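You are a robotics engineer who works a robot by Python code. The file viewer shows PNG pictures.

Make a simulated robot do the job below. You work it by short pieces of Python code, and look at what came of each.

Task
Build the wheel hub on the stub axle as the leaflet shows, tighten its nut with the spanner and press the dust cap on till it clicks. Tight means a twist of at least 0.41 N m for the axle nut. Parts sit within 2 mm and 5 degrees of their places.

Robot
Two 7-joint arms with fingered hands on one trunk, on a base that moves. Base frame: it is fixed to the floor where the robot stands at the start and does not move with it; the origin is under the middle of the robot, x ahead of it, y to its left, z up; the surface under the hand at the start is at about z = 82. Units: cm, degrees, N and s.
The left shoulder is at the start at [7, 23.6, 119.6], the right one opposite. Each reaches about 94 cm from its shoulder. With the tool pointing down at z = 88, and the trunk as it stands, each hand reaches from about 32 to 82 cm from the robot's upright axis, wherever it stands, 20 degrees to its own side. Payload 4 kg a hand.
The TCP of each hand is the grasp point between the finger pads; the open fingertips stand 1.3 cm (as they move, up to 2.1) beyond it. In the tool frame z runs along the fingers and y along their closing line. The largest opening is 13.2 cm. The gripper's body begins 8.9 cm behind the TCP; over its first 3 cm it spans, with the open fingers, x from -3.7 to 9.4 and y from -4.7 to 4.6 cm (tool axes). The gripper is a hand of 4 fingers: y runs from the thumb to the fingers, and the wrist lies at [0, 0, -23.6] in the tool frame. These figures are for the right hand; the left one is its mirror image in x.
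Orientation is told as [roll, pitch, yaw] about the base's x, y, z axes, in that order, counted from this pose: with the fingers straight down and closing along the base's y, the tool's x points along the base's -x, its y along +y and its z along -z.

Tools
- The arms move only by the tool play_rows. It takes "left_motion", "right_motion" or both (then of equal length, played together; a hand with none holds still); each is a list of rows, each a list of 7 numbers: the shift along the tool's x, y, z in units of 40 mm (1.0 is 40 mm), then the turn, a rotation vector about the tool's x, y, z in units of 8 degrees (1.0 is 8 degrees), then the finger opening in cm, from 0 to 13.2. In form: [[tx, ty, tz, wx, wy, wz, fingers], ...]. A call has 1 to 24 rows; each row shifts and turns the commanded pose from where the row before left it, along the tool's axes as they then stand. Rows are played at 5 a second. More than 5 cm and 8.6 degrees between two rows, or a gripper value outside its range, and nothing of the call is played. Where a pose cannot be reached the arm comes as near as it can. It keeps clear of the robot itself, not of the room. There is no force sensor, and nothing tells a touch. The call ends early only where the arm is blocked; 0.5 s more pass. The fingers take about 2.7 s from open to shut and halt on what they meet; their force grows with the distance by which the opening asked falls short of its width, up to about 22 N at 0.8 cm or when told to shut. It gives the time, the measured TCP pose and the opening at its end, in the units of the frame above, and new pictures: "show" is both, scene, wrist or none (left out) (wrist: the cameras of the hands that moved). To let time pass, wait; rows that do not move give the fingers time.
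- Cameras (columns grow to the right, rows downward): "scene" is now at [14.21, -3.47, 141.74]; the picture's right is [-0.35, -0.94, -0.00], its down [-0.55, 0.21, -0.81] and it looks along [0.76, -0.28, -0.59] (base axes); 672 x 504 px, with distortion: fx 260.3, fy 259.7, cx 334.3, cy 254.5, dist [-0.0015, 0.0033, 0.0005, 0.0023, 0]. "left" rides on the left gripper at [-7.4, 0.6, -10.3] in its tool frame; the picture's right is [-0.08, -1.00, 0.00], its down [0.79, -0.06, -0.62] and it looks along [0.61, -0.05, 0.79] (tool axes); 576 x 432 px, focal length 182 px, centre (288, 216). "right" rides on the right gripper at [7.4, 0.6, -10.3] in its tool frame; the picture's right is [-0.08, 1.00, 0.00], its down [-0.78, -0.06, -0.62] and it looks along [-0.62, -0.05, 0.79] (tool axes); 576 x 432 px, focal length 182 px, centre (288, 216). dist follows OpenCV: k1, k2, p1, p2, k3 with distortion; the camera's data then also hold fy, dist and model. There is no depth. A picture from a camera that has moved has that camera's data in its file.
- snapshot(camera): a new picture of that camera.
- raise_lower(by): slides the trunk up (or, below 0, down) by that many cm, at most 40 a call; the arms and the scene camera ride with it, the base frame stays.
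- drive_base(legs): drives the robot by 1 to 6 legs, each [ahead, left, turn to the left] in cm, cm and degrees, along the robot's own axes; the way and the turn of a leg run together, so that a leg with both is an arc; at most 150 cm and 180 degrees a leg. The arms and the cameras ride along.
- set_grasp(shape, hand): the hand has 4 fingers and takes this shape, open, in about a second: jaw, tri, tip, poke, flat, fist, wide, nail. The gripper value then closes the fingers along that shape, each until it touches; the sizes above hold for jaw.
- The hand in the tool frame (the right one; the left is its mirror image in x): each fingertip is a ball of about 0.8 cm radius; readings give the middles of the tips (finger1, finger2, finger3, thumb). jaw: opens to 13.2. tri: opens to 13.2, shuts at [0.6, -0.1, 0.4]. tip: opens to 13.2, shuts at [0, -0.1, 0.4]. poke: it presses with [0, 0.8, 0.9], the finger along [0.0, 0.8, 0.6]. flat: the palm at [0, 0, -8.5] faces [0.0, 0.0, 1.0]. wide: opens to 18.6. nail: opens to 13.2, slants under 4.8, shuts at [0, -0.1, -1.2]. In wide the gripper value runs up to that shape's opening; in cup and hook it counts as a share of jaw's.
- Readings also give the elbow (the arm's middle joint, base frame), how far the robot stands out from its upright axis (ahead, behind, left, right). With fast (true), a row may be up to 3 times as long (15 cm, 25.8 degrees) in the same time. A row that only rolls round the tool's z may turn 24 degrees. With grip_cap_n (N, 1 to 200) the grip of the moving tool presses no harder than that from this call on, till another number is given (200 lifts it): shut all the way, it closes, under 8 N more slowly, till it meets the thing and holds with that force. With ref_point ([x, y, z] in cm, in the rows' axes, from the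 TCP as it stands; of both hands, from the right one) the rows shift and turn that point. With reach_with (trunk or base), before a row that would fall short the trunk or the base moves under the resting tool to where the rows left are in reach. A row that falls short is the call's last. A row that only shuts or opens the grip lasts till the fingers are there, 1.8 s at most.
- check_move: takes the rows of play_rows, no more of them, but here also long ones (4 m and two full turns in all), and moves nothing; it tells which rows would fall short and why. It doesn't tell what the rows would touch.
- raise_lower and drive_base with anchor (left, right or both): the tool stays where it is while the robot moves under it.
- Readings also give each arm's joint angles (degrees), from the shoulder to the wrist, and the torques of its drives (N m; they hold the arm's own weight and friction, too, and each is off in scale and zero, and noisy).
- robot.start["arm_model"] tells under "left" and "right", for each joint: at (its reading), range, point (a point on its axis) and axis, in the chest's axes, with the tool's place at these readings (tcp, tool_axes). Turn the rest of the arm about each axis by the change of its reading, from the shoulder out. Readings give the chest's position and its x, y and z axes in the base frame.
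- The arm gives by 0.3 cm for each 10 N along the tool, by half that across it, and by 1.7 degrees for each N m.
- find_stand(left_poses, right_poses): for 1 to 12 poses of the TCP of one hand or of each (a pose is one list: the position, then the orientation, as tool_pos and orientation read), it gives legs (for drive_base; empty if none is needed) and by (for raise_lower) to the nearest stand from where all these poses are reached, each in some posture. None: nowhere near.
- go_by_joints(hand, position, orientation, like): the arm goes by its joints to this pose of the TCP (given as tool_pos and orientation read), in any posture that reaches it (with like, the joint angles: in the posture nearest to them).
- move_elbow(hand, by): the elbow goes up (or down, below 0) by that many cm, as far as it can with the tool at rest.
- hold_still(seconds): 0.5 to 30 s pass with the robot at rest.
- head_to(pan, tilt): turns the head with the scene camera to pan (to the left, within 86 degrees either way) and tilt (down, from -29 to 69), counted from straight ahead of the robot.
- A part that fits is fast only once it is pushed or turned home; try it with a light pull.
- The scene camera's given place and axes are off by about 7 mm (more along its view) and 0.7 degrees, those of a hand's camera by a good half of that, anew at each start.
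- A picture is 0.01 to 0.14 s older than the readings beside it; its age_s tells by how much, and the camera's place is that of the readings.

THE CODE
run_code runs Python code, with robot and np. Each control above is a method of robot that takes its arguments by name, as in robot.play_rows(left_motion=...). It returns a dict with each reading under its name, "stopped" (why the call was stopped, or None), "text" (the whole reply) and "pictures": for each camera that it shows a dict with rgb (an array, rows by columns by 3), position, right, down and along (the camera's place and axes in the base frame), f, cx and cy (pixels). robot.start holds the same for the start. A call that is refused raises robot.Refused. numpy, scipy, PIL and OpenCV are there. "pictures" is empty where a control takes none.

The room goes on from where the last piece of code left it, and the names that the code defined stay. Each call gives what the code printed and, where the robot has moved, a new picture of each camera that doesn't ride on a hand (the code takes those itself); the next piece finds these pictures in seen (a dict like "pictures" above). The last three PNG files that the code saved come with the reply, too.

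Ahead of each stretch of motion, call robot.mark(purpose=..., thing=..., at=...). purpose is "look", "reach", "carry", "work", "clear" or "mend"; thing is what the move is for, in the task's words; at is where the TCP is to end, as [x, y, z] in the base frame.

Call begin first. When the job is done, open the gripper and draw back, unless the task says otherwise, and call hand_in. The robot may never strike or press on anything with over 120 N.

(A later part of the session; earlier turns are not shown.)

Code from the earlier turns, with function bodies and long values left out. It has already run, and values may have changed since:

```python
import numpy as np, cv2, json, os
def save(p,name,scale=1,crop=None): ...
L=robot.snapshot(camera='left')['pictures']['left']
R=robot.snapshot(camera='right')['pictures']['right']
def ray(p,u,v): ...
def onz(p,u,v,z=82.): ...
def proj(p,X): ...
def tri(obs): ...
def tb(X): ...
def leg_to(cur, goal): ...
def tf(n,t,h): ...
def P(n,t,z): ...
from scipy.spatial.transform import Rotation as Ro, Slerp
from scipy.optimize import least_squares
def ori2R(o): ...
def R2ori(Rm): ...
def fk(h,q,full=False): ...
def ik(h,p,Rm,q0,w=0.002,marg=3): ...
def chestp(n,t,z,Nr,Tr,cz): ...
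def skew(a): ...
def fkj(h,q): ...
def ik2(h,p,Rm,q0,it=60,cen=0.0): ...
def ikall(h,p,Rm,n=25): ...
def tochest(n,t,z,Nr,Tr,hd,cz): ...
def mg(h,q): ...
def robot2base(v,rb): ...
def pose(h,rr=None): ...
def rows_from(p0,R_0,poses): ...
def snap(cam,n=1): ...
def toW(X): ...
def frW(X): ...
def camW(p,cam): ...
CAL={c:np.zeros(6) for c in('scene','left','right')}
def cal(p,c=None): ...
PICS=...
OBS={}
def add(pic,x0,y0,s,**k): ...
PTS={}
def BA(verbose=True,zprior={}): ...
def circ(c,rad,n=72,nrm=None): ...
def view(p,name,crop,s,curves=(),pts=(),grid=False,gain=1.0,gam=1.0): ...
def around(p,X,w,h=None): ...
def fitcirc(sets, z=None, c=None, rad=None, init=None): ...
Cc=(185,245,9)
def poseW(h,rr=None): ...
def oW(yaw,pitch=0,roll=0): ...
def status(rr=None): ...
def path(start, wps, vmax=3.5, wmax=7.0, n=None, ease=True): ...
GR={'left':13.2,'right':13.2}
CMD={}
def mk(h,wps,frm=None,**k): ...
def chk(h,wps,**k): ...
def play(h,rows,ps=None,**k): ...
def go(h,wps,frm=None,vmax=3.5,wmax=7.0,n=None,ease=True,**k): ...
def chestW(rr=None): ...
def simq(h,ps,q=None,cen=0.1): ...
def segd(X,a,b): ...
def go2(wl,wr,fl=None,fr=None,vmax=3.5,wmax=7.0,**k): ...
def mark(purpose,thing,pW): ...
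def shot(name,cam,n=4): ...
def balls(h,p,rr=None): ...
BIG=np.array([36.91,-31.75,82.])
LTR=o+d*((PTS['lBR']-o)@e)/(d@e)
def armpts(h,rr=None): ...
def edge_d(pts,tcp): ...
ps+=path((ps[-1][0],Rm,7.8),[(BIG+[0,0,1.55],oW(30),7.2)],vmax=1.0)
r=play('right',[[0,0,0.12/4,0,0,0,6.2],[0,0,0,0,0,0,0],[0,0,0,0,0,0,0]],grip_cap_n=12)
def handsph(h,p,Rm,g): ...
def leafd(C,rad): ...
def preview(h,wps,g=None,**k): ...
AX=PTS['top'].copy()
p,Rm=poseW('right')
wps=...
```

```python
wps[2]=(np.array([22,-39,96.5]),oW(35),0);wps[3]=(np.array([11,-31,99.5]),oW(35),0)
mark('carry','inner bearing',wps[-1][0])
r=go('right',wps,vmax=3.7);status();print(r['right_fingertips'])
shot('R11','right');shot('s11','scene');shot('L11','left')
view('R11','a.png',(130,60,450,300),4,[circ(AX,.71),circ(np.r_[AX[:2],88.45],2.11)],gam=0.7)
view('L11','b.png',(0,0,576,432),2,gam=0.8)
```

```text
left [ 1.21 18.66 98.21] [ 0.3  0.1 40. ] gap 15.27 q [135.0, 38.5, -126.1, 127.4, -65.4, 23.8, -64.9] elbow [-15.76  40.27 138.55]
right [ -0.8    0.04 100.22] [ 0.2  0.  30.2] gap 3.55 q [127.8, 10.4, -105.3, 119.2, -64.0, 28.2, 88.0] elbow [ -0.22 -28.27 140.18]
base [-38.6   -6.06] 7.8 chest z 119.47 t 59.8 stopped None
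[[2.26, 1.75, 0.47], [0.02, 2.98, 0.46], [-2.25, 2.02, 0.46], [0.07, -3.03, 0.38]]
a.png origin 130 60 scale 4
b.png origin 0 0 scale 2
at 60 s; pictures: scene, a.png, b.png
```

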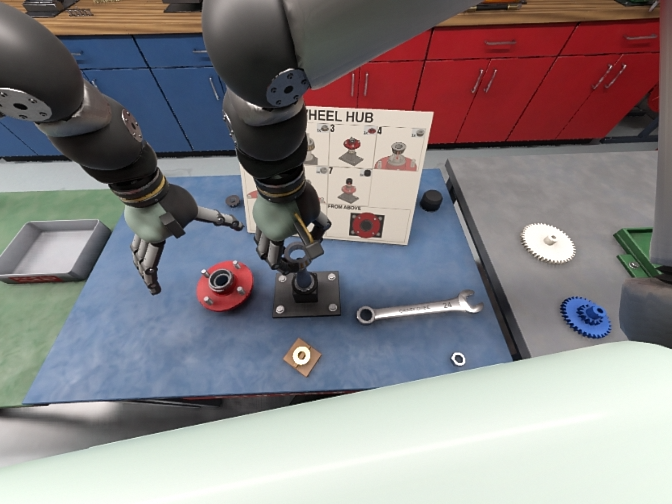

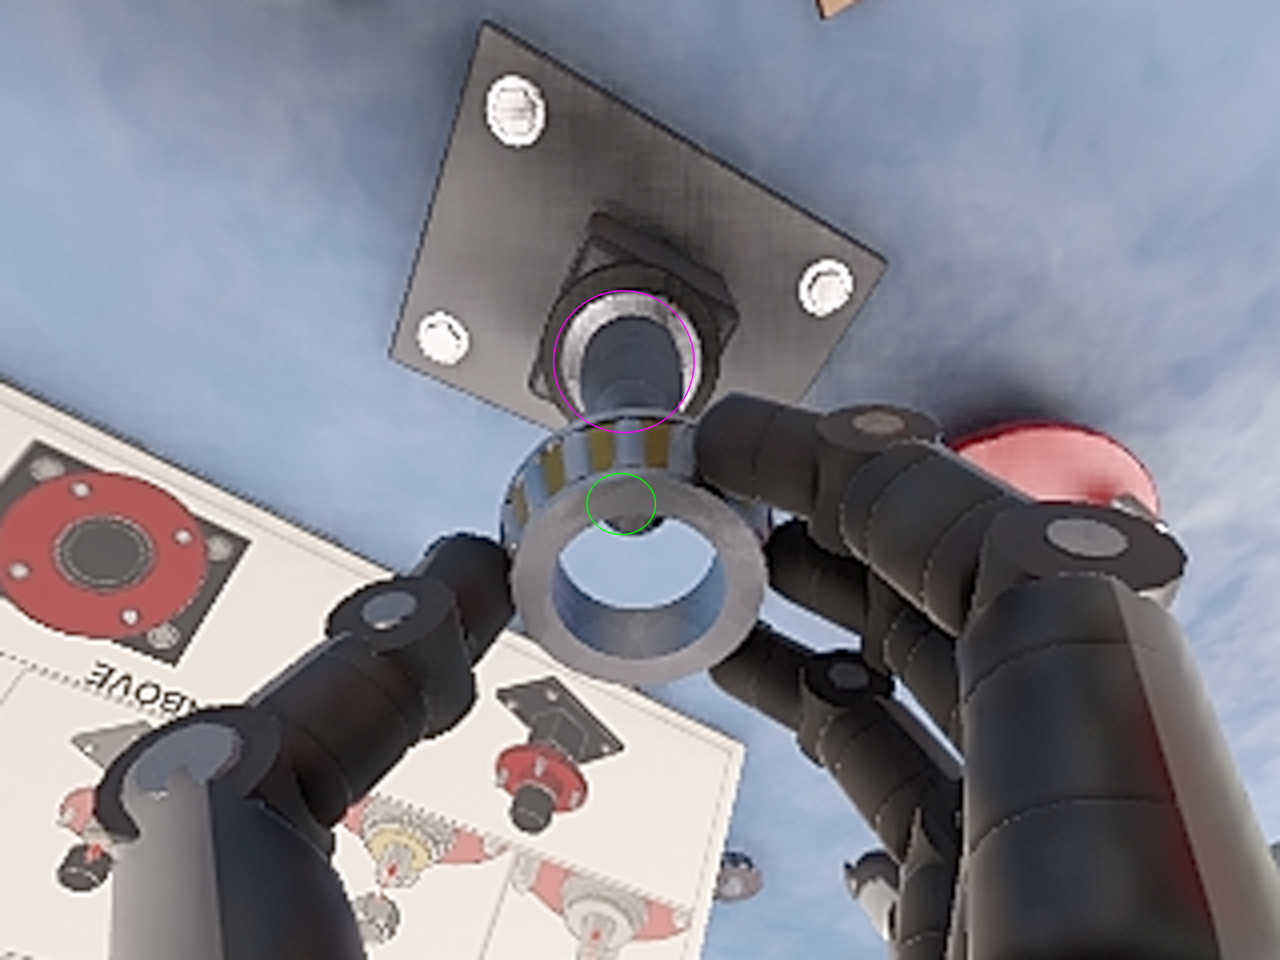

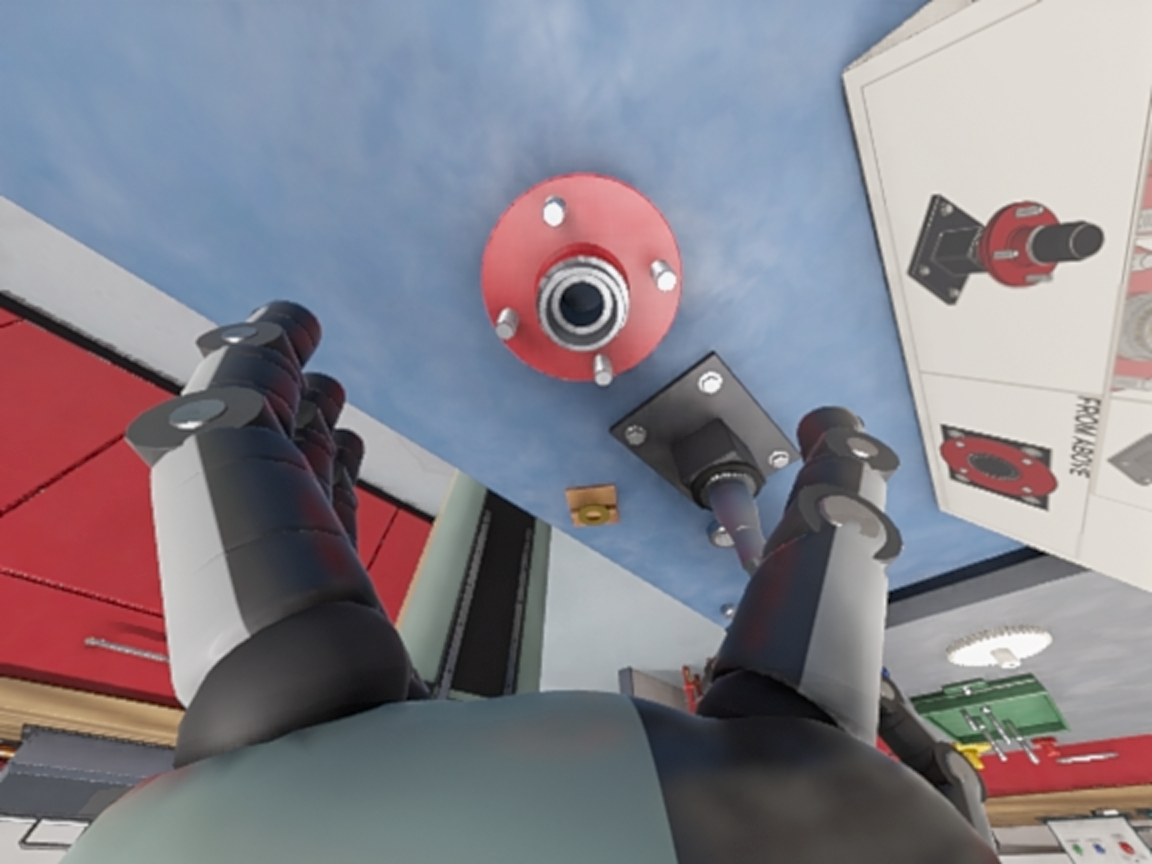

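```python
DP={}
def cal(p,c=None,d=None):
    c=CAL[p['cam']] if c is None else c
    if d is None: d=DP.get(p.get('name'),np.zeros(6))
    c=c+d
    q=dict(p);Rm=np.array([p['right'],p['down'],p['along']]).T
    q['position']=p['position']+Rm@c[:3];R2=Rm@Ro.from_rotvec(c[3:],degrees=True).as_matrix()
    q['right'],q['down'],q['along']=R2.T;return q
def BA(verbose=True,show=None,sp=0.04,sr=0.12):
    for k in PICS: PICS[k]['name']=k
    names=sorted({n for _,n in OBS if sum(1 for (_,m) in OBS if m==n)>=2})
    for n in names:
        if n not in PTS: PTS[n]=tri([(cal(PICS[p]),*OBS[(p,m)]) for (p,m) in OBS if m==n])[0]
    cams=list(CAL);byp={}
    for (p,n),uv in OBS.items():
        if n in names: byp.setdefault(p,[]).append((names.index(n),uv))
    pl=list(byp);o=18+6*len(pl)
    def f(x):
        C={c:x[6*i:6*i+6] for i,c in enumerate(cams)};X=x[o:].reshape(-1,3);res=[]
        for j,p in enumerate(pl):
            l=byp[p];d=x[18+6*j:24+6*j]
            res.append(((proj(cal(PICS[p],C[PICS[p]['cam']],d),X[[i for i,_ in l]])-np.array([u for _,u in l]))/PICS[p].get('sig',0.35)).ravel())
            res.append(d/np.array([sp]*3+[sr]*3))
        for c in cams: res.append(C[c]/(np.array([.5,.5,.8,.5,.5,.5]) if c=='scene' else np.array([.2,.2,.3,.3,.3,.3])))
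        return np.concatenate(res)
    s=least_squares(f,np.r_[np.concatenate([CAL[c] for c in cams]),np.concatenate([DP.get(p,np.zeros(6)) for p in pl]),np.concatenate([PTS[n] for n in names])],loss='soft_l1',f_scale=2)
    for i,c in enumerate(cams): CAL[c]=s.x[6*i:6*i+6]
    for j,p in enumerate(pl): DP[p]=s.x[18+6*j:24+6*j]
    for i,n in enumerate(names): PTS[n]=s.x[o+3*i:o+3+3*i]
    sd=np.sqrt(np.diag(np.linalg.pinv(s.jac.T@s.jac)))
    print({c:CAL[c] for c in cams});print({p:DP[p] for p in pl})
    for i,n in enumerate(names):
        if verbose and (show is None or n in show): print(n,PTS[n],'sd',sd[o+3*i:o+3+3*i],{p:round(float(np.linalg.norm(proj(cal(PICS[p]),PTS[n])[0]-OBS[(p,m)])),1) for (p,m) in OBS if m==n})
add('R11',130,60,4,pNR=(486,23),pNL=(886,263),pFR=(391,355),bNR=(517,110),bNL=(826,287),bFR=(443,337),lBL=(743,747),small=(739,875))
BA(show=['pNR','pNL','pFR','pFL','bNR','bNL','bFR','bFL','top','small','lBL','wash','nut','ring'])
print('plate centre',np.mean([PTS[k] for k in('pNR','pNL','pFR','pFL')],0),np.mean([PTS[k] for k in('bNR','bNL','bFR','bFL')],0))
view('R11','a.png',(240,120,350,240),9,gam=0.7)
```

```text
{'scene': array([-0.26, -0.23,  1.03,  0.05, -0.38,  0.45]), 'left': array([ 0.01,  0.14,  0.24, -0.1 , -0.23, -0.25]), 'right': array([ 0.  ,  0.14,  0.21,  0.02, -0.14,  0.  ])}
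{'s5': array([-0.  , -0.  ,  0.  ,  0.04, -0.01,  0.01]), 'L4': array([ 0.  ,  0.01, -0.01, -0.05,  0.  , -0.02]), 'R4': array([ 0.  , -0.  ,  0.  ,  0.09,  0.02, -0.04]), 's4': array([ 0.  , -0.  , -0.  ,  0.03, -0.  , -0.  ]), 'L6': array([-0.  , -0.01,  0.01,  0.03, -0.04, -0.02]), 'R6': array([ 0.,  0.,  0., -0.,  0.,  0.]), 's6': array([ 0.  ,  0.01,  0.  , -0.06, -0.01,  0.02]), 'R11': array([-0.  ,  0.01, -0.  , -0.08, -0.04,  0.04])}
bFL [ 3.19  5.94 82.92] sd [0.15 0.15 0.24] {'s5': 0.2, 'L4': 0.2, 'L6': 0.1}
bFR [ 3.11 -5.69 82.89] sd [0.15 0.15 0.24] {'s5': 0.3, 'L4': 0.3, 'L6': 0.3, 'R11': 0.2}
bNL [-4.47  5.99 82.89] sd [0.14 0.14 0.24] {'s5': 0.3, 'L4': 0.2, 'L6': 0.3, 'R11': 0.1}
bNR [-4.55 -5.61 82.91] sd [0.13 0.14 0.23] {'s5': 0.1, 'L4': 0.6, 'R4': 0.1, 'R11': 0.2}
lBL [17.79 16.29 82.24] sd [0.18 0.17 0.28] {'s5': 0.4, 'L4': 0.6, 's4': 0.1, 'R11': 0.7}
nut [-16.21 -30.05  82.57] sd [0.16 0.22 0.32] {'s5': 0.2, 'L4': 0.4}
pFL [ 4.78  7.55 82.42] sd [0.15 0.15 0.25] {'s5': 0.4, 'L4': 0.6, 'L6': 0.2}
pFR [ 4.75 -7.35 82.36] sd [0.15 0.15 0.24] {'s5': 0.1, 'L4': 0.1, 'L6': 0.1, 'R11': 0.2}
pNL [-5.99  7.6  82.4 ] sd [0.14 0.14 0.24] {'s5': 0.1, 'L4': 0.4, 'L6': 0.2, 'R11': 0.1}
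pNR [-6.12 -7.24 82.41] sd [0.13 0.15 0.23] {'s5': 0.1, 'L4': 0.2, 'R4': 0.2, 'R11': 0.2}
ring [ -6.67 -12.65  83.06] sd [0.14 0.15 0.23] {'s5': 0.6, 'L4': 0.7, 'R4': 0.5}
small [28.8  22.12 82.57] sd [0.92 0.53 0.79] {'s5': 1.2, 'R11': 1.0}
top [-0.67  0.09 96.96] sd [0.13 0.13 0.21] {'s5': 0.2, 'L4': 0.3, 'R4': 0.2}
wash [-14.43   0.95  83.21] sd [0.14 0.15 0.24] {'s5': 0.3, 'L4': 0.3, 'R4': 0.2, 'L6': 0.3}
plate centre [-0.64  0.14 82.4 ] [-0.68  0.16 82.9 ]
a.png origin 240 120 scale 9
at 60 s; pictures: a.png
```

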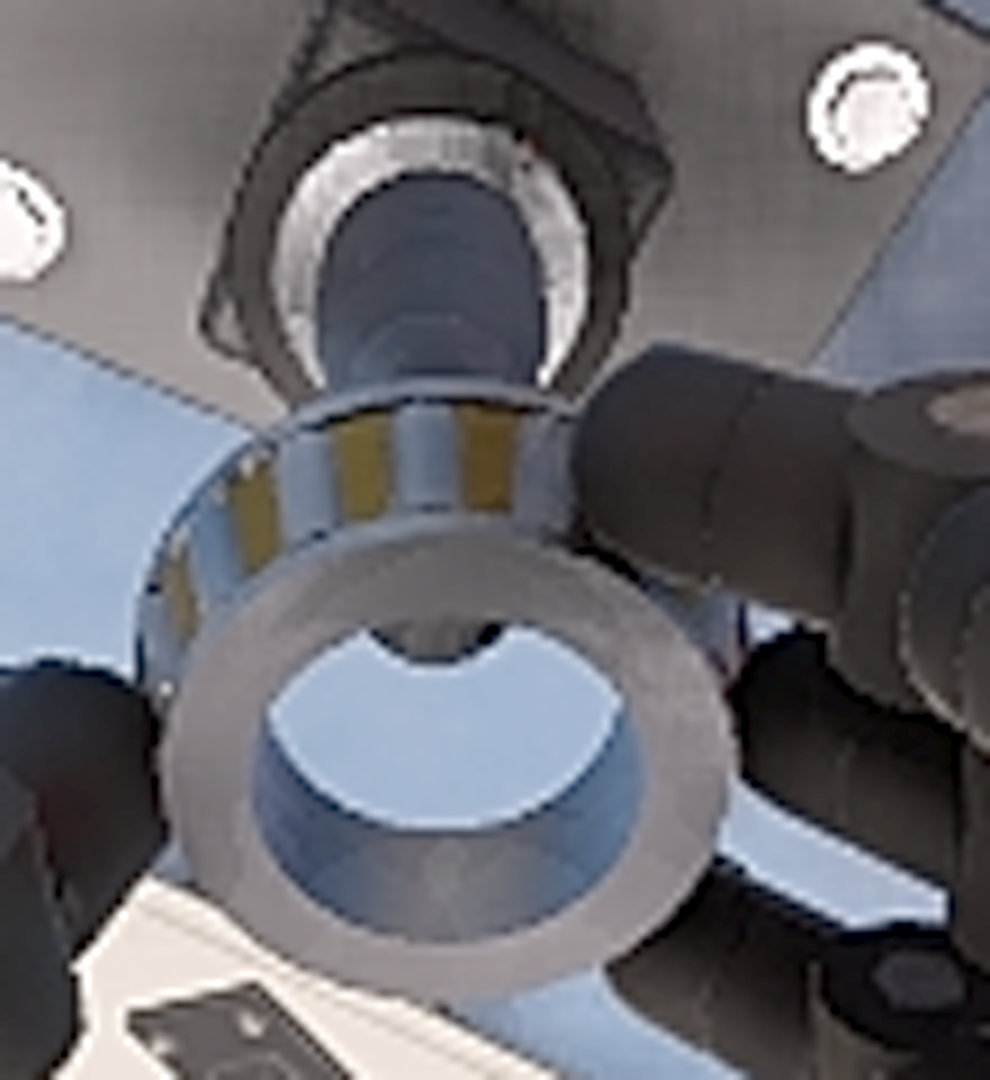

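```python
def fitrev(sets,c0,tilt=True,zfix=None,tsig=None):
    # sets: (pic,(x0,y0,s),dz,rad,[(U,V)]) circles on one axis; returns origin, axis
    data=[]
    for p,(x0,y0,s),dz,rad,l in sets:
        pc=cal(PICS[p]);data.append((dz,rad,[ray(pc,x0+U/s,y0+V/s) for U,V in l]))
    def f(x):
        n=np.array([x[3],x[4],1.]) if tilt else np.array([0,0,1.]);n/=np.linalg.norm(n);res=[]
        for dz,rad,rs in data:
            c=x[:3]+dz*n
            for o,d in rs: X=o+d*((c-o)@n)/(d@n);res.append(np.linalg.norm(X-c)-rad)
        if zfix is not None: res.append((x[2]-zfix[0])*0.025/zfix[1])
        if tsig: res+=list(x[3:5]*0.025/np.radians(tsig))
        if not tilt: res+=list(x[3:5])
        return np.array(res)
    s=least_squares(f,np.r_[c0,0,0]);n=np.array([s.x[3],s.x[4],1.]);n/=np.linalg.norm(n)
    sd=np.sqrt(np.diag(np.linalg.pinv(s.jac.T@s.jac)))*max(np.std(s.fun),0.02)
    print('centre',s.x[:3],'tilt deg',np.degrees(s.x[3:5]),'rms',round(float(np.std(s.fun)),3),'sd',sd[:3],np.degrees(sd[3:]));return s.x[:3],n
Z=(240,120,9)
cB,nB=fitrev([('R11',Z,1.68,2.16,[(160,760),(205,635),(320,550),(450,530),(600,565),(705,665),(735,770),(690,890),(570,975),(440,1000),(290,965),(190,870)]),
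 ('R11',Z,1.68,1.475,[(252,775),(285,685),(360,630),(520,627),(605,680),(645,775),(600,880),(450,945),(310,895)]),
 ('R11',Z,0,1.475,[(280,730),(340,803),(445,832),(555,800),(612,725)]),
 ('R11',Z,0,2.6,[(137,640),(165,540),(255,435),(350,388),(450,375),(560,398),(745,620)])],[-.7,0,98.8])
cS,_=fitrev([('R11',Z,0,2.11,[(273,270),(300,180),(365,125),(440,117),(520,145),(575,215),(587,290),(565,360),(295,360)]),('R11',Z,0,1.44,[(320,275),(345,205),(430,170),(510,200),(543,270)])],[-.7,0,88.4],tilt=False,zfix=(88.35,0.05))
P_,Rm=poseW('right');print('in hand',Rm.T@(cB-P_),P_,CMD['right'][0])
```

```text
centre [-0.77  0.26 98.64] tilt deg [-2.99 -1.38] rms 0.032 sd [0.02 0.01 0.03] [0.45 0.45]
centre [-0.67  0.18 88.42] tilt deg [0. 0.] rms 0.03 sd [0.02 0.01 0.05] [1.73 1.73]
in hand [-0.13  0.17  1.58] [ -0.8    0.04 100.22] [ -0.69  -0.02 100.3 ]
at 60 s; pictures: none, as the robot has not moved
```

```python
AXY=np.array([-0.67,0.16]);ZSH=88.4
def level(n,frac=1.0):
    ax=np.cross(n,[0,0,1.]);return Ro.from_rotvec(ax*frac).as_matrix()
P_,Rm=poseW('right');off=Rm.T@(cB+0.84*nB-P_);R1=level(nB,0.75)@Rm
def tcp_for(c,R_,off): return np.array(c)-R_@off
mark('carry','inner bearing',tcp_for(np.r_[AXY,ZSH+0.84],R1,off))
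r=go('right',[(tcp_for(np.r_[AXY,97.6],R1,off),R1,0),(tcp_for(np.r_[AXY,90.9+0.84],R1,off),R1,0)],vmax=1.3);status();print(r['right_fingertips'],CMD['right'][0])
shot('R12','right');P_,Rm=poseW('right');cc=P_+Rm@off
view('R12','a.png',(230,100,360,250),8,[circ(cc+[0,0,.84],1.475),circ(cc-[0,0,.84],2.6),circ(np.r_[AXY,ZSH],2.11),circ(np.r_[AXY,96.97],.71)],gam=0.7)
```

```text
left [ 1.19 18.67 98.21] [ 0.3  0.1 40. ] gap 15.27 q [135.0, 38.5, -126.1, 127.4, -65.4, 23.7, -64.8] elbow [-15.76  40.27 138.55]
right [-0.67  0.12 92.47] [ 0.5  2.1 30.4] gap 3.55 q [119.5, 7.3, -111.8, 117.6, -60.6, 20.0, 87.0] elbow [  2.54 -26.34 135.57]
base [-38.6   -6.06] 7.8 chest z 119.48 t 61.5 stopped None
[[2.26, 1.75, 0.47], [0.02, 2.98, 0.46], [-2.34, 1.84, 0.49], [0.07, -3.03, 0.38]] [-0.62 -0.03 92.48]
a.png origin 230 100 scale 8
at 62 s; pictures: scene, a.png
```

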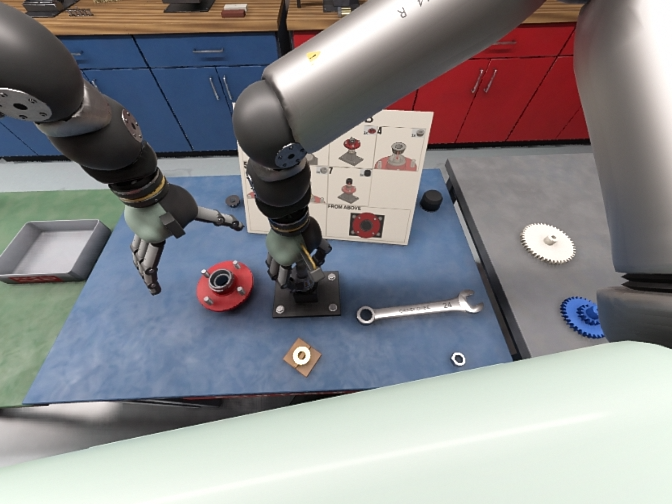

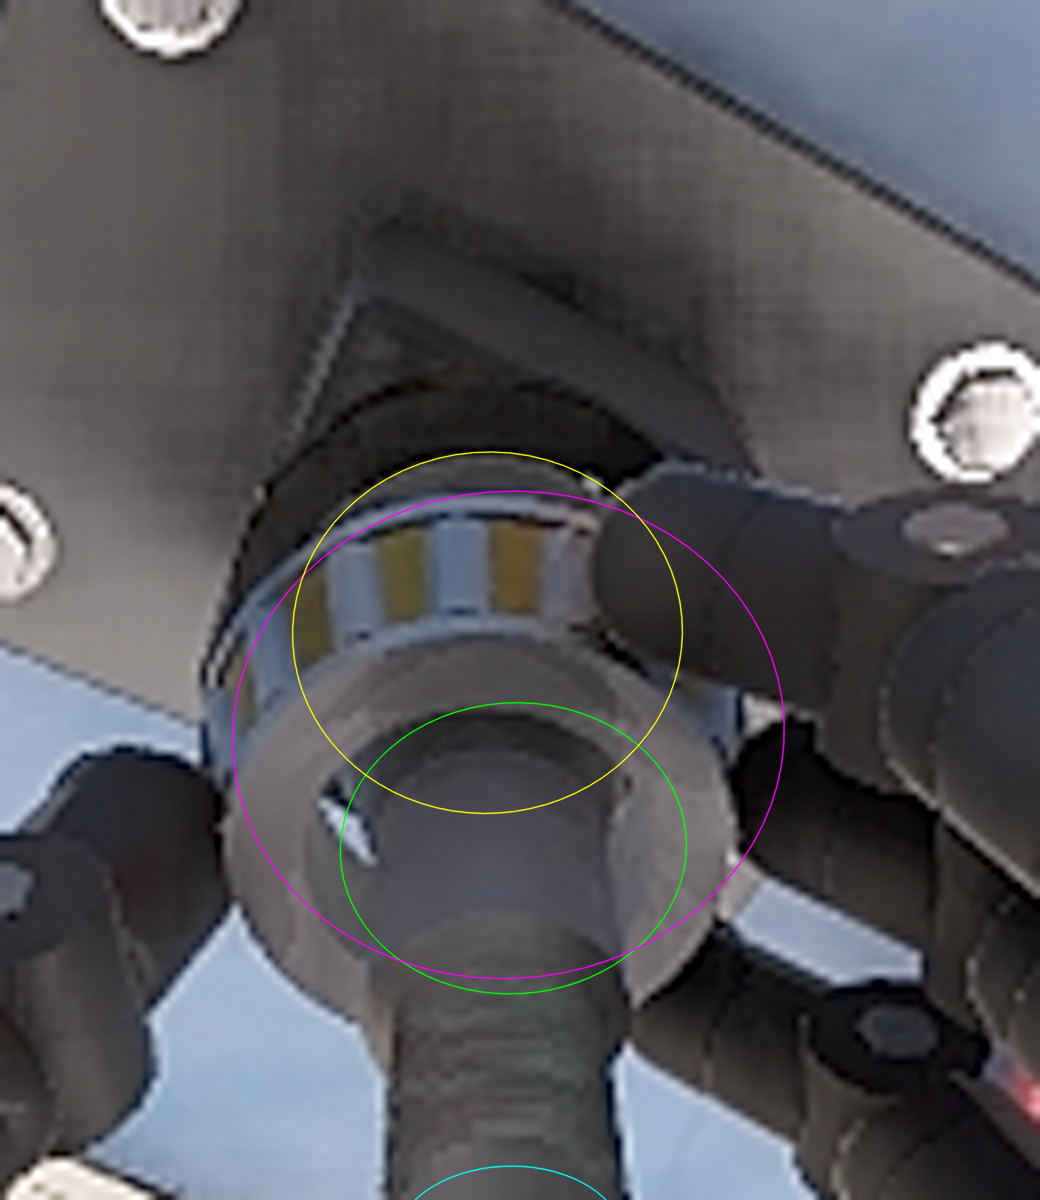

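```python
def cam_in_tool(p,tool):
    P_,Rm=tool;Rc=np.array([p['right'],p['down'],p['along']]).T
    return Rm.T@(p['position']-P_),Rm.T@Rc
with np.printoptions(precision=3):
  for k,p in PICS.items():
    if 'tool' in p:
        t,Rc=cam_in_tool(p,p['tool']);print(k,t,Rc[:,0],Rc[:,2],p['age_s'])
  for h,p in(('left',L),('right',R)):
    t,Rc=cam_in_tool(p,pose(h,robot.start));print(h,t,Rc[:,0],Rc[:,2])
  for i in range(3):
    p=robot.snapshot(camera='right')['pictures']['right'];print(p['position'],p['along'],p['age_s'])
print(frW(PICS['R12']['position']))
```

```text
R6 [  7.338   0.539 -10.339] [-0.075  0.997  0.001] [-0.614 -0.047  0.788] 0.037
L6 [ -7.433   0.623 -10.287] [-0.078 -0.997 -0.   ] [ 0.615 -0.048  0.787] 0.044
R7 [  7.312   0.644 -10.297] [-0.077  0.997  0.002] [-0.614 -0.05   0.788] 0.018
R8 [  7.312   0.644 -10.297] [-0.077  0.997  0.002] [-0.614 -0.05   0.788] 0.018
R9 [  7.401   0.574 -10.268] [-0.079  0.997 -0.001] [-0.615 -0.048  0.787] 0.015
R10 [  7.378   0.71  -10.42 ] [-0.078  0.997  0.   ] [-0.616 -0.049  0.786] 0.029
R11 [  7.453   0.691 -10.348] [-0.075  0.997  0.001] [-0.615 -0.047  0.787] 0.025
L11 [ -7.416   0.559 -10.19 ] [-0.077 -0.997  0.   ] [ 0.616 -0.048  0.786] 0.032
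R12 [  7.358   0.404 -10.354] [-0.08   0.997  0.002] [-0.612 -0.05   0.789] 0.036
left [ -7.562   0.728 -10.362] [-0.078 -0.997 -0.001] [ 0.614 -0.049  0.787]
right [  7.448   0.568 -10.316] [-0.079  0.997  0.001] [-0.615 -0.05   0.787]
[ 92.36 -47.51 103.09] [-0.584  0.023 -0.811] 0.036
[ 92.36 -47.51 103.09] [-0.584  0.023 -0.811] 0.036
[ 92.36 -47.51 103.09] [-0.584  0.023 -0.811] 0.036
[ 92.36 -47.51 103.09]
at 62 s; pictures: none, as the robot has not moved
```

```python
CT={}
for h in('left','right'):
    l=[cam_in_tool(p,p['tool']) for p in PICS.values() if p['cam']==h and 'tool' in p]
    l.append(cam_in_tool(L if h=='left' else R,pose(h,robot.start)))
    CT[h]=(np.array([7.39 if h=='right' else -7.41,0.6,-10.31]),Ro.from_matrix([a[1] for a in l]).mean().as_matrix())
def toolcam(p):
    p=PICS[p] if isinstance(p,str) else p;t,Rt=CT[p['cam']];Rc=np.array([p['right'],p['down'],p['along']]).T
    Rm=Rc@Rt.T;return p['position']-Rm@t,Rm
def now(h): return toolcam(camW(robot.snapshot(camera=h)['pictures'][h],h))
P1,Rm1=toolcam('R11');off=Rm1.T@(cB+0.84*nB-P1);nin=Rm1.T@nB
P2,Rm2=toolcam('R12');cc=P2+Rm2@off;print(off,P2,R2ori(Rm2),'bearing',cc,np.degrees((Rm2@nin)[:2]))
nn=Rm2@nin
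view('R12','a.png',(230,100,360,290),6,[circ(cc+.84*nn,1.475,nrm=nn),circ(cc-.84*nn,2.6,nrm=nn),circ(np.r_[AXY,ZSH],2.11),circ(np.r_[AXY,96.97],.71),circ(np.r_[AXY,92.2],1.0),circ(np.r_[AXY,94.6],1.0)],gam=0.7)
```

```text
[-0.14  0.07  0.78] [-0.56 -0.06 92.49] [ 0.48  2.25 30.29] bearing [-0.5   0.06 91.71] [-0.9  -0.45]
a.png origin 230 100 scale 6
at 62 s; pictures: a.png
```

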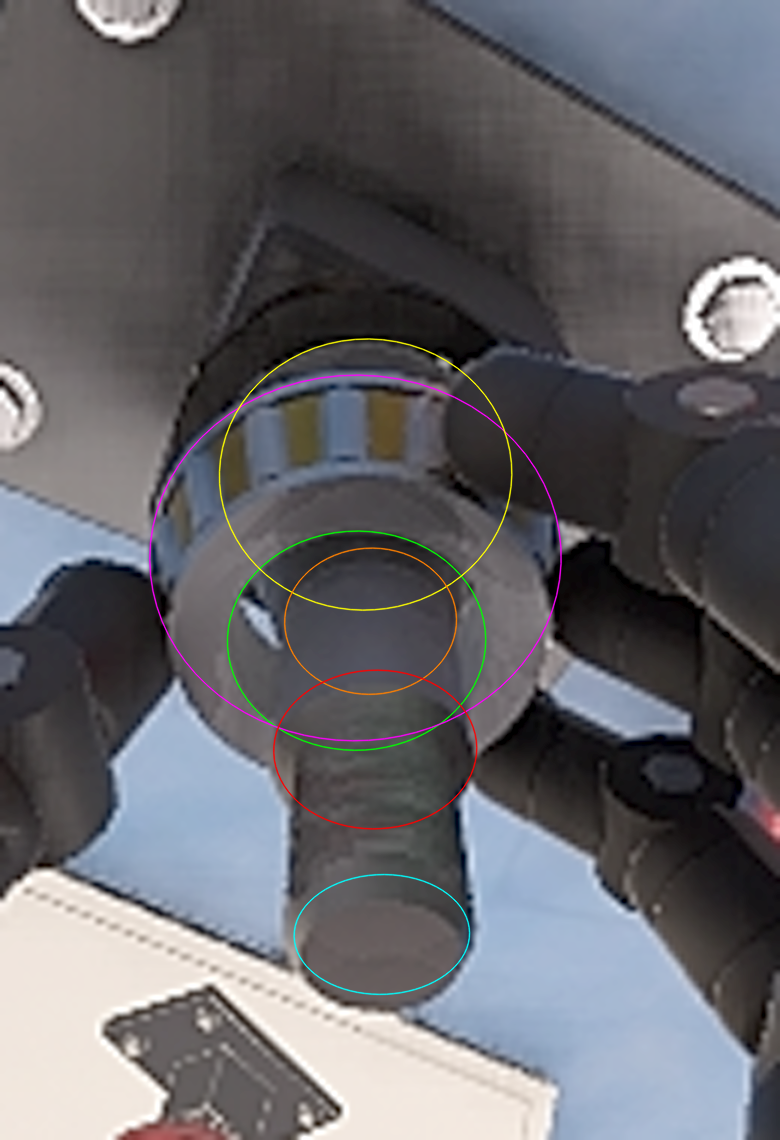

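```python
def rel(h,d,n=1,g=None,dR=None,Rm=None,**k):
    # world shift d (W axes) in n equal rows; optional world rotation dR (rotvec, deg) about the TCP
    Rm=poseW(h)[1] if Rm is None else Rm;g=GR[h] if g is None else g
    ps=[(np.array(d,float)*(i+1)/n,(Ro.from_rotvec(np.array(dR)*(i+1)/n,degrees=True).as_matrix() if dR is not None else np.eye(3))@Rm,g) for i in range(n)]
    return rows_from(np.zeros(3),Rm,ps)
rows=rel('right',[-0.17,0.10,-0.5],1)+rel('right',[0,0,-1.7],3)+rel('right',[0,0,-0.5],2)
r=play('right',rows);status();print(r['right_fingertips'],r['right_joint torques'])
shot('R13','right');P2,Rm2=toolcam('R13');cc=P2+Rm2@off;nn=Rm2@nin;print(P2,cc)
view('R13','a.png',(220,100,370,330),5,[circ(np.r_[AXY,ZSH+1.68],1.475),circ(np.r_[AXY,ZSH],2.6),circ(np.r_[AXY,96.97],.71)],gam=0.7)
shot('L13','left');view('L13','b.png',(320,200,420,300),8,[circ(np.r_[AXY,ZSH],2.6)],gam=0.7)
```

```text
left [ 1.17 18.63 98.23] [ 0.3  0.1 40. ] gap 15.27 q [134.9, 38.5, -126.1, 127.4, -65.4, 23.7, -64.8] elbow [-15.92  40.51 138.73]
right [-0.82  0.09 90.04] [ 0.4  1.8 30.2] gap 3.6 q [116.6, 6.3, -113.3, 117.5, -59.9, 16.3, 87.3] elbow [  3.42 -25.56 134.13]
base [-38.59  -6.07] 7.8 chest z 119.59 t 63.0 stopped None
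[[2.26, 1.75, 0.47], [0.05, 2.9, 0.45], [-2.34, 1.84, 0.49], [-0.06, -3.06, 0.38]] [11.38, -0.13, 5.49, -1.63, 0.43, 0.16, 0.13]
[-0.93  0.22 90.27] [-0.87  0.35 89.49]
a.png origin 220 100 scale 5
b.png origin 320 200 scale 8
at 63 s; pictures: scene, a.png, b.png
```

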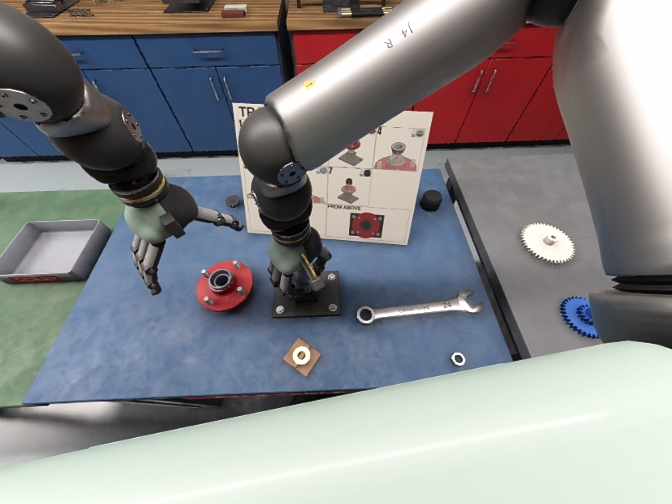

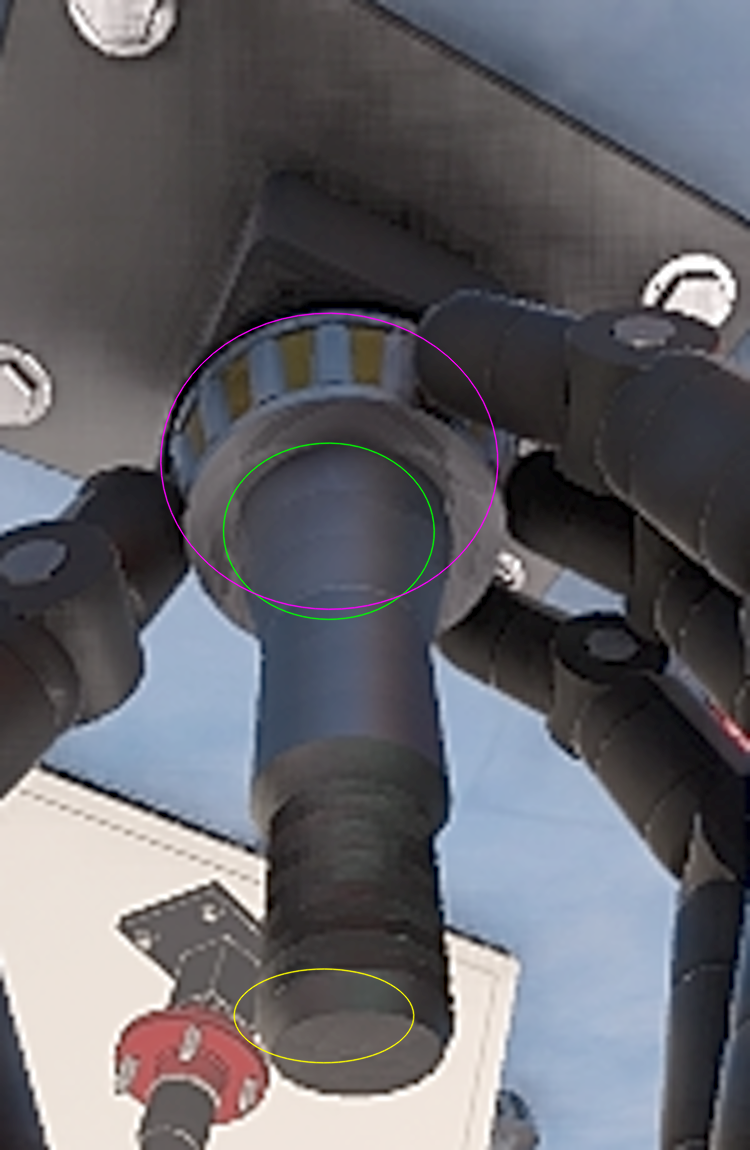

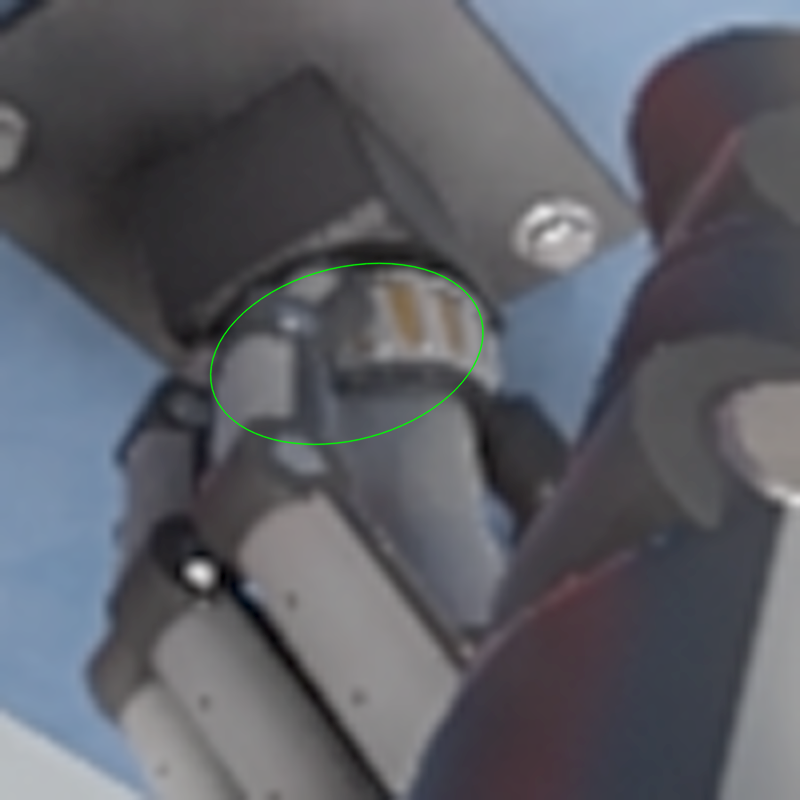

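```python
add('R12',230,100,6,top=(383,951),bNL=(737,313),lBL=(555,1085))
add('R13',220,100,5,top=(355,1053),lBL=(520,962),pFR=(-999,0));OBS.pop(('R13','pFR'))
view('R12','a.png',(180,20,400,200),5,gam=0.7)
view('R13','b.png',(180,20,400,200),5,gam=0.7)
view('L13','c.png',(230,80,410,300),6,gam=0.8)
```

```text
a.png origin 180 20 scale 5
b.png origin 180 20 scale 5
c.png origin 230 80 scale 6
at 63 s; pictures: a.png, b.png, c.png
```

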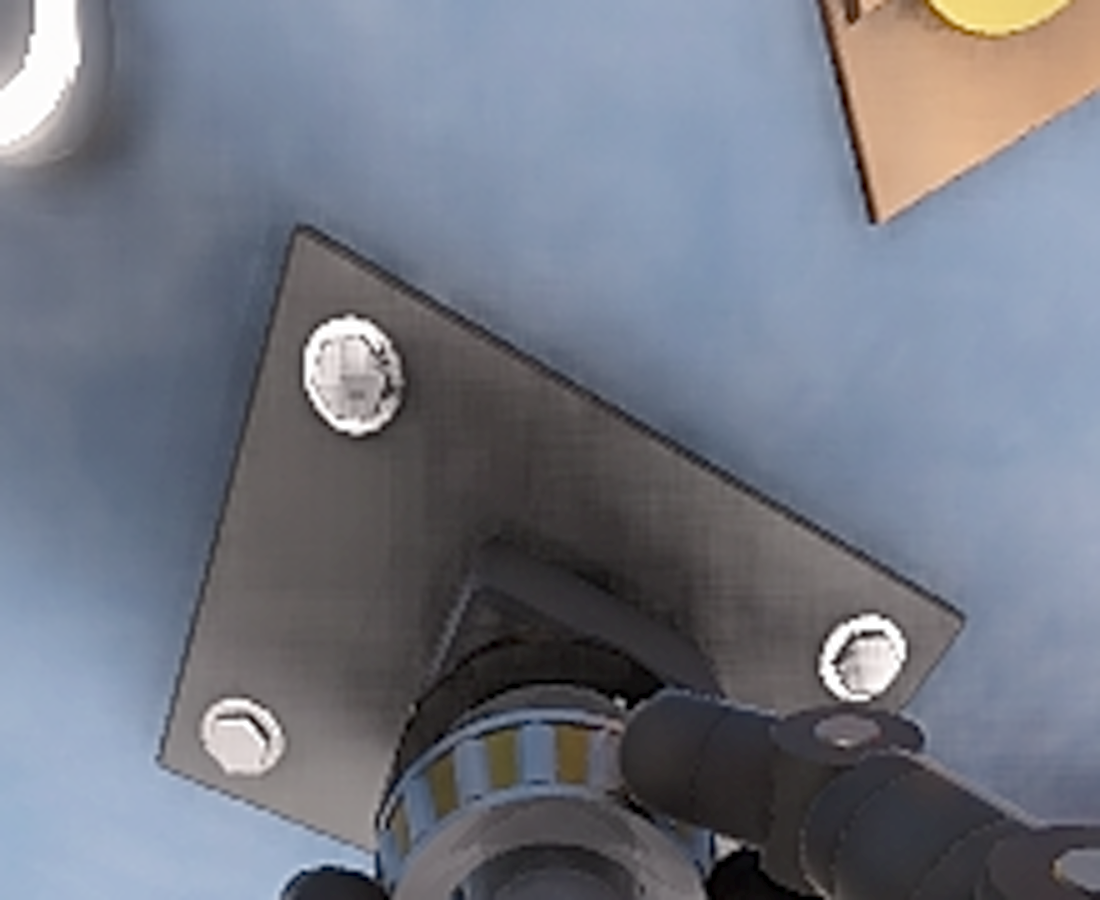

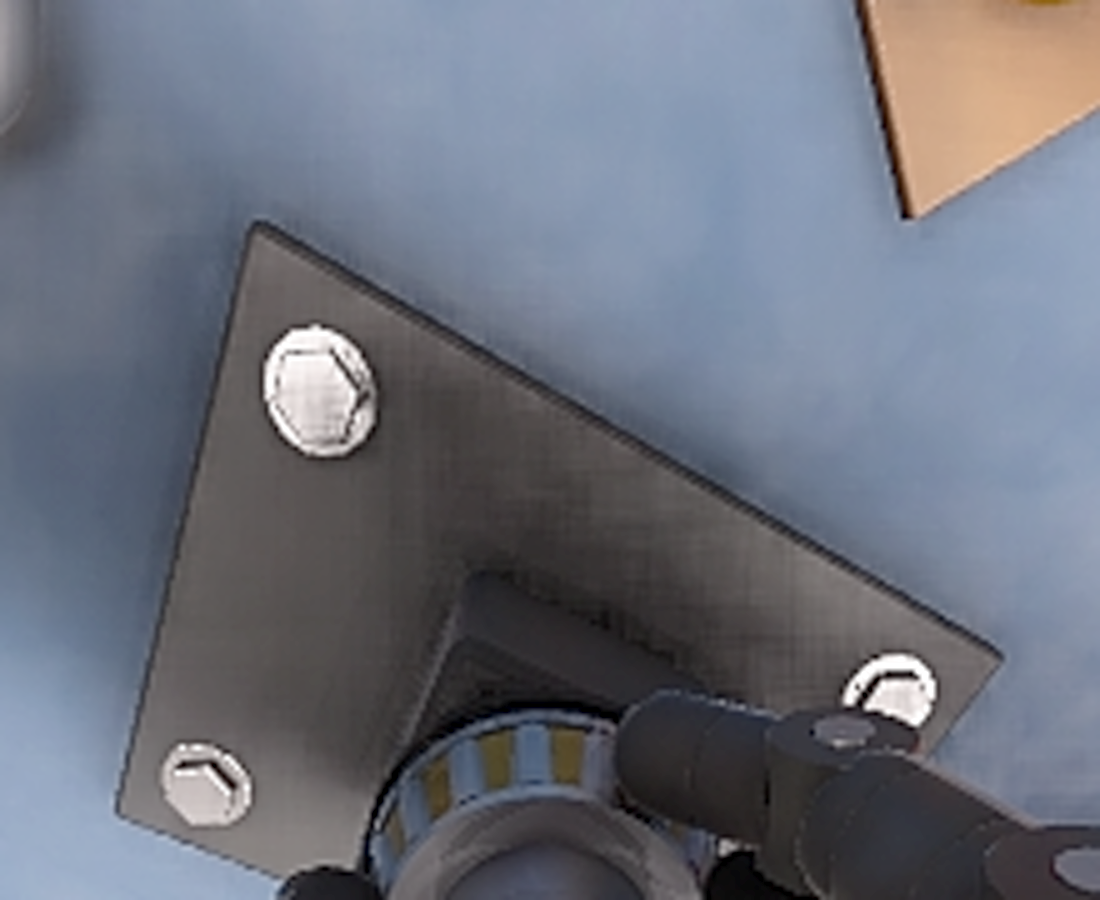

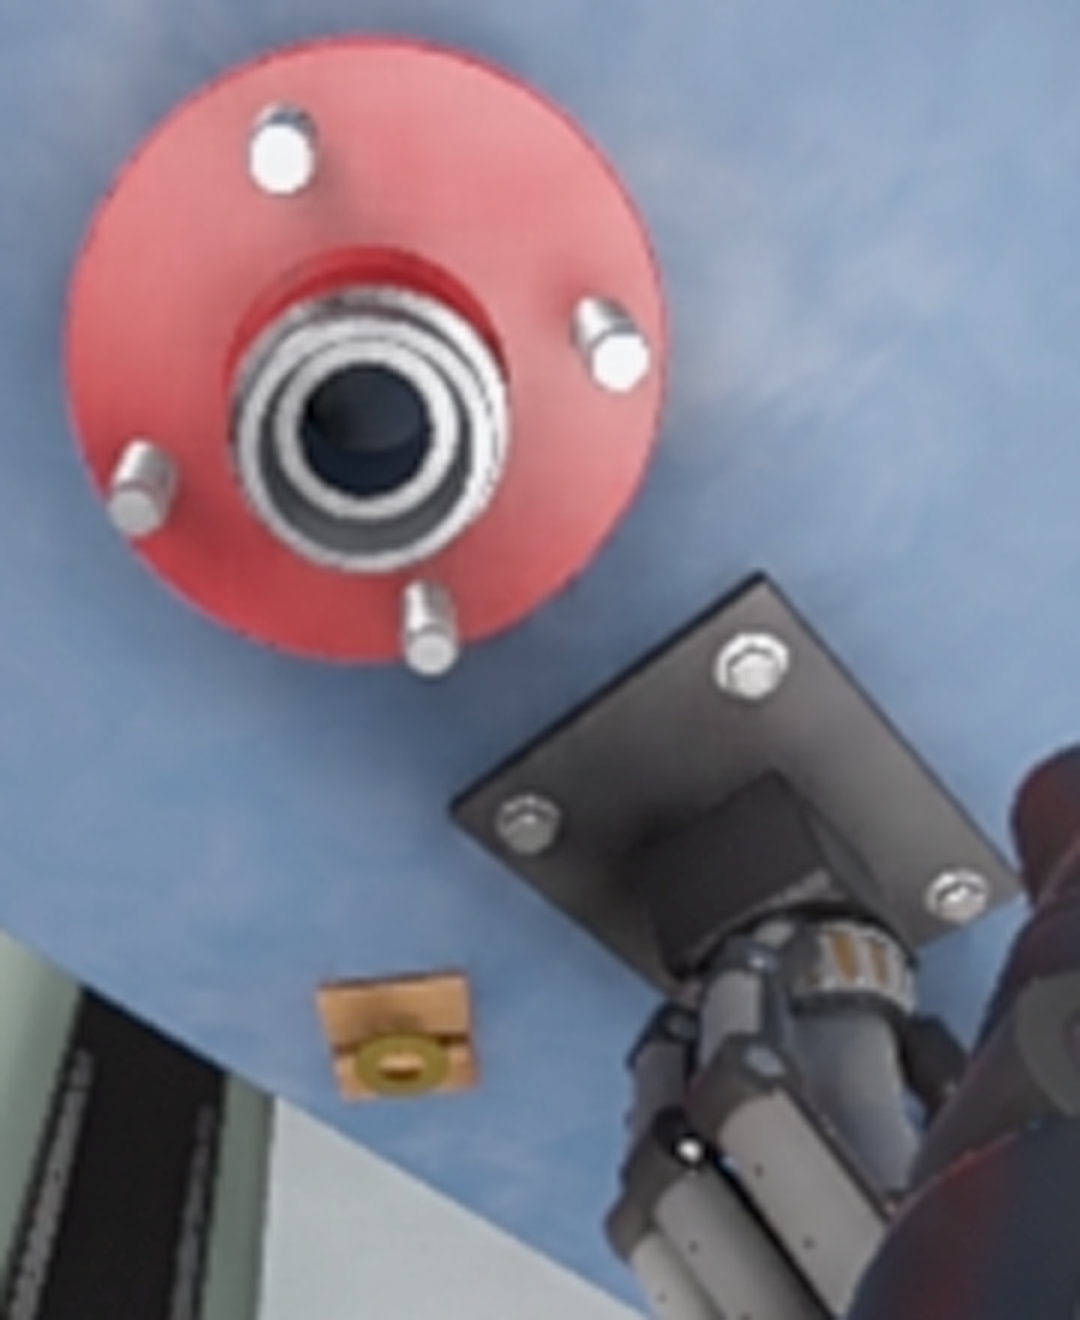

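```python
OBS.pop(('R12','bNL'))
add('R12',180,20,5,pNR=(298,230),pNL=(965,622),pFR=(158,765),wF=(880,224))
add('R13',180,20,5,pNR=(256,227),pNL=(1003,661),pFR=(117,812),wF=(914,218))
add('L13',230,80,6,pFL=(764,578),pNL=(452,812),pFR=(1023,885),sL=(281,158),sF=(619,361),sN=(134,510),sR=(430,653),wL=(319,991),wF=(465,974),wN=(342,1100),wR=(479,1088),wash=(402,1064))
BA(show=['pNR','pNL','pFR','pFL','top','small','wash','nut','ring','sL','sF','sN','sR','wF','wL','wN','wR'],sp=0.08,sr=0.1)
print('plate centre',np.mean([PTS[k] for k in('pNR','pNL','pFR','pFL')],0),'hub',np.mean([PTS[k] for k in('sL','sF','sN','sR')],0))
Z=(230,80,6)
fl=fitcirc([('s5',Cc,[(96,420),(130,300),(250,185),(400,138),(530,175),(605,290),(565,435),(425,558),(290,590),(150,540)]),('L13',Z,[(66,360),(110,185),(230,72),(370,42),(520,90),(630,200),(666,350),(610,530),(490,630),(350,662),(200,610),(100,490)])],init=85);print('flange top',fl)
print('flange bottom',fitcirc([('L13',Z,[(240,62),(370,33),(510,75)]),('s5',Cc,[(575,455),(500,535),(400,585),(290,603)])],c=fl[0],rad=fl[0][3],init=84))
```

```text
{'scene': array([-0.44, -0.35,  1.02, -0.01, -0.26,  0.41]), 'left': array([-0.06,  0.13,  0.16, -0.19, -0.2 , -0.22]), 'right': array([-0.1 ,  0.1 ,  0.24, -0.06,  0.09,  0.2 ])}
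{'s5': array([-0.01, -0.02, -0.  ,  0.03,  0.  ,  0.03]), 'L4': array([ 0.  ,  0.05, -0.02, -0.05,  0.01, -0.01]), 'R4': array([ 0.02, -0.  ,  0.  ,  0.07,  0.01, -0.03]), 's4': array([-0.  , -0.01, -0.  ,  0.01, -0.02, -0.03]), 'L6': array([ 0.05,  0.05,  0.03, -0.03, -0.  , -0.01]), 'R6': array([ 0.02,  0.02,  0.  , -0.01,  0.01,  0.  ]), 's6': array([ 0.01,  0.02,  0.01, -0.04,  0.  ,  0.02]), 'R11': array([-0.02,  0.08, -0.06, -0.04, -0.03, -0.  ]), 'R12': array([ 0.07, -0.01, -0.03, -0.04,  0.12,  0.02]), 'R13': array([-0.12, -0.05,  0.12,  0.02, -0.09,  0.03]), 'L13': array([-0.06, -0.09, -0.  ,  0.06, -0.03, -0.  ])}
nut [-16.2  -29.92  82.84] sd [0.16 0.21 0.31] {'s5': 0.2, 'L4': 0.3}
pFL [ 4.75  7.56 82.61] sd [0.15 0.15 0.23] {'s5': 0.4, 'L4': 0.6, 'L6': 0.1, 'L13': 0.1}
pFR [ 4.72 -7.3  82.6 ] sd [0.14 0.14 0.22] {'s5': 0.1, 'L4': 0.1, 'L6': 0.2, 'R11': 0.2, 'R12': 0.4, 'R13': 0.0, 'L13': 0.2}
pNL [-5.99  7.61 82.65] sd [0.14 0.14 0.22] {'s5': 0.0, 'L4': 0.4, 'L6': 0.2, 'R11': 0.2, 'R12': 0.1, 'R13': 0.3, 'L13': 0.4}
pNR [-6.09 -7.2  82.65] sd [0.13 0.14 0.21] {'s5': 0.3, 'L4': 0.1, 'R4': 0.3, 'R11': 0.3, 'R12': 0.2, 'R13': 0.0}
ring [ -6.66 -12.59  83.24] sd [0.15 0.15 0.23] {'s5': 0.6, 'L4': 0.5, 'R4': 0.5}
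sF [ 5.56 16.11 87.07] sd [0.15 0.14 0.22] {'s5': 0.2, 'L4': 0.3, 'L6': 0.1, 'L13': 0.1}
sL [ 3.56 22.78 87.09] sd [0.15 0.15 0.24] {'s5': 0.1, 'L4': 0.0, 'L6': 0.1, 'L13': 0.0}
sN [-3.08 20.75 87.1 ] sd [0.15 0.14 0.23] {'s5': 0.5, 'L4': 0.0, 'L6': 0.2, 'L13': 0.2}
sR [-1.11 14.07 87.08] sd [0.14 0.14 0.22] {'s5': 0.3, 'L4': 0.8, 'L6': 0.1, 'L13': 0.2}
small [28.49 21.95 82.92] sd [0.87 0.5  0.73] {'s5': 1.2, 'R11': 1.0}
top [-0.69  0.18 97.09] sd [0.13 0.13 0.19] {'s5': 0.5, 'L4': 0.1, 'R4': 0.1, 'R12': 0.1, 'R13': 0.0}
wF [-10.59   1.85  82.3 ] sd [0.14 0.14 0.22] {'s5': 0.3, 'L4': 0.2, 'R4': 0.3, 'L6': 0.3, 'R12': 0.3, 'R13': 0.2, 'L13': 0.3}
wL [-14.66   4.87  82.47] sd [0.14 0.14 0.23] {'s5': 0.3, 'L4': 0.2, 'R4': 0.7, 'L6': 0.5, 'L13': 0.5}
wN [-18.16   0.1   82.44] sd [0.15 0.15 0.23] {'s5': 0.4, 'L4': 0.5, 'R4': 0.5, 'L6': 0.7, 'L13': 0.6}
wR [-14.07  -2.97  82.34] sd [0.15 0.14 0.23] {'s5': 0.7, 'L4': 0.3, 'R4': 1.3, 'L6': 0.6, 'L13': 0.6}
wash [-14.4    0.98  83.47] sd [0.14 0.14 0.22] {'s5': 0.3, 'L4': 0.3, 'R4': 0.2, 'L6': 0.3, 'L13': 0.1}
plate centre [-0.66  0.17 82.63] hub [ 1.23 18.43 87.09]
flange top (array([ 1.28, 18.42, 85.02,  6.18]), 0.064)
flange bottom (array([ 1.28, 18.42, 84.17,  6.18]), 0.066)
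at 63 s; pictures: none, as the robot has not moved
```

```python
AXY=np.array([-0.675,0.175]);ZTOP=97.1;ZSH=88.55
HUB=np.array([1.25,18.42,82.03])
mark('clear','inner bearing',[-7,-20,100])
r=play('right',rel('right',[0,0,0.15],1,g=4.5)+rel('right',[0,0,0],1,g=7.0))
p,Rm=poseW('right')
wr=[(p+[0,0,4],Rm,7.2),(np.r_[AXY,100.3],oW(33),7.5),(np.array([-3,-9,101.5]),oW(55),8),(np.array([-7,-20,100.]),oW(73),9)]
wl=[(HUB+[0,0,8],oW(40),14.6),(HUB+[0,0,2.75],oW(40),14.2)]
mark('reach','hub',wl[-1][0])
r=go2(wl,wr);status();print(r['left_fingertips'])
shot('L14','left');shot('R14','right');shot('s14','scene')
view('L14','a.png',(100,40,480,330),3,balls('left','L14')+[circ(HUB+[0,0,3],6.2),circ(HUB+[0,0,5.7],2.48)],gam=0.8)
view('R14','b.png',(200,150,380,330),6,[circ(np.r_[AXY,ZSH],2.6),circ(np.r_[AXY,ZSH+1.68],2.16),circ(np.r_[AXY,ZTOP],.71)],gam=0.7)
```

```text
left [ 1.43 18.31 86.19] [-0.  -0.1 40.1] gap 14.4 q [116.5, 37.4, -127.5, 125.1, -61.6, 5.3, -65.6] elbow [-10.6   40.45 130.38]
right [ -4.9  -15.03 101.18] [ 0.2 -0.2 64.7] gap 8.53 q [125.4, 37.3, -95.4, 144.4, -75.4, 29.1, 52.7] elbow [ -1.66 -44.16 136.64]
base [-38.59  -6.07] 7.8 chest z 119.5 t 67.1 stopped None
[[-2.24, 7.91, 0.15], [0.01, 7.85, 0.22], [2.3, 7.87, 0.23], [-0.01, -8.24, 0.0]]
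a.png origin 100 40 scale 3
b.png origin 200 150 scale 6
at 67 s; pictures: scene, a.png, b.png
```

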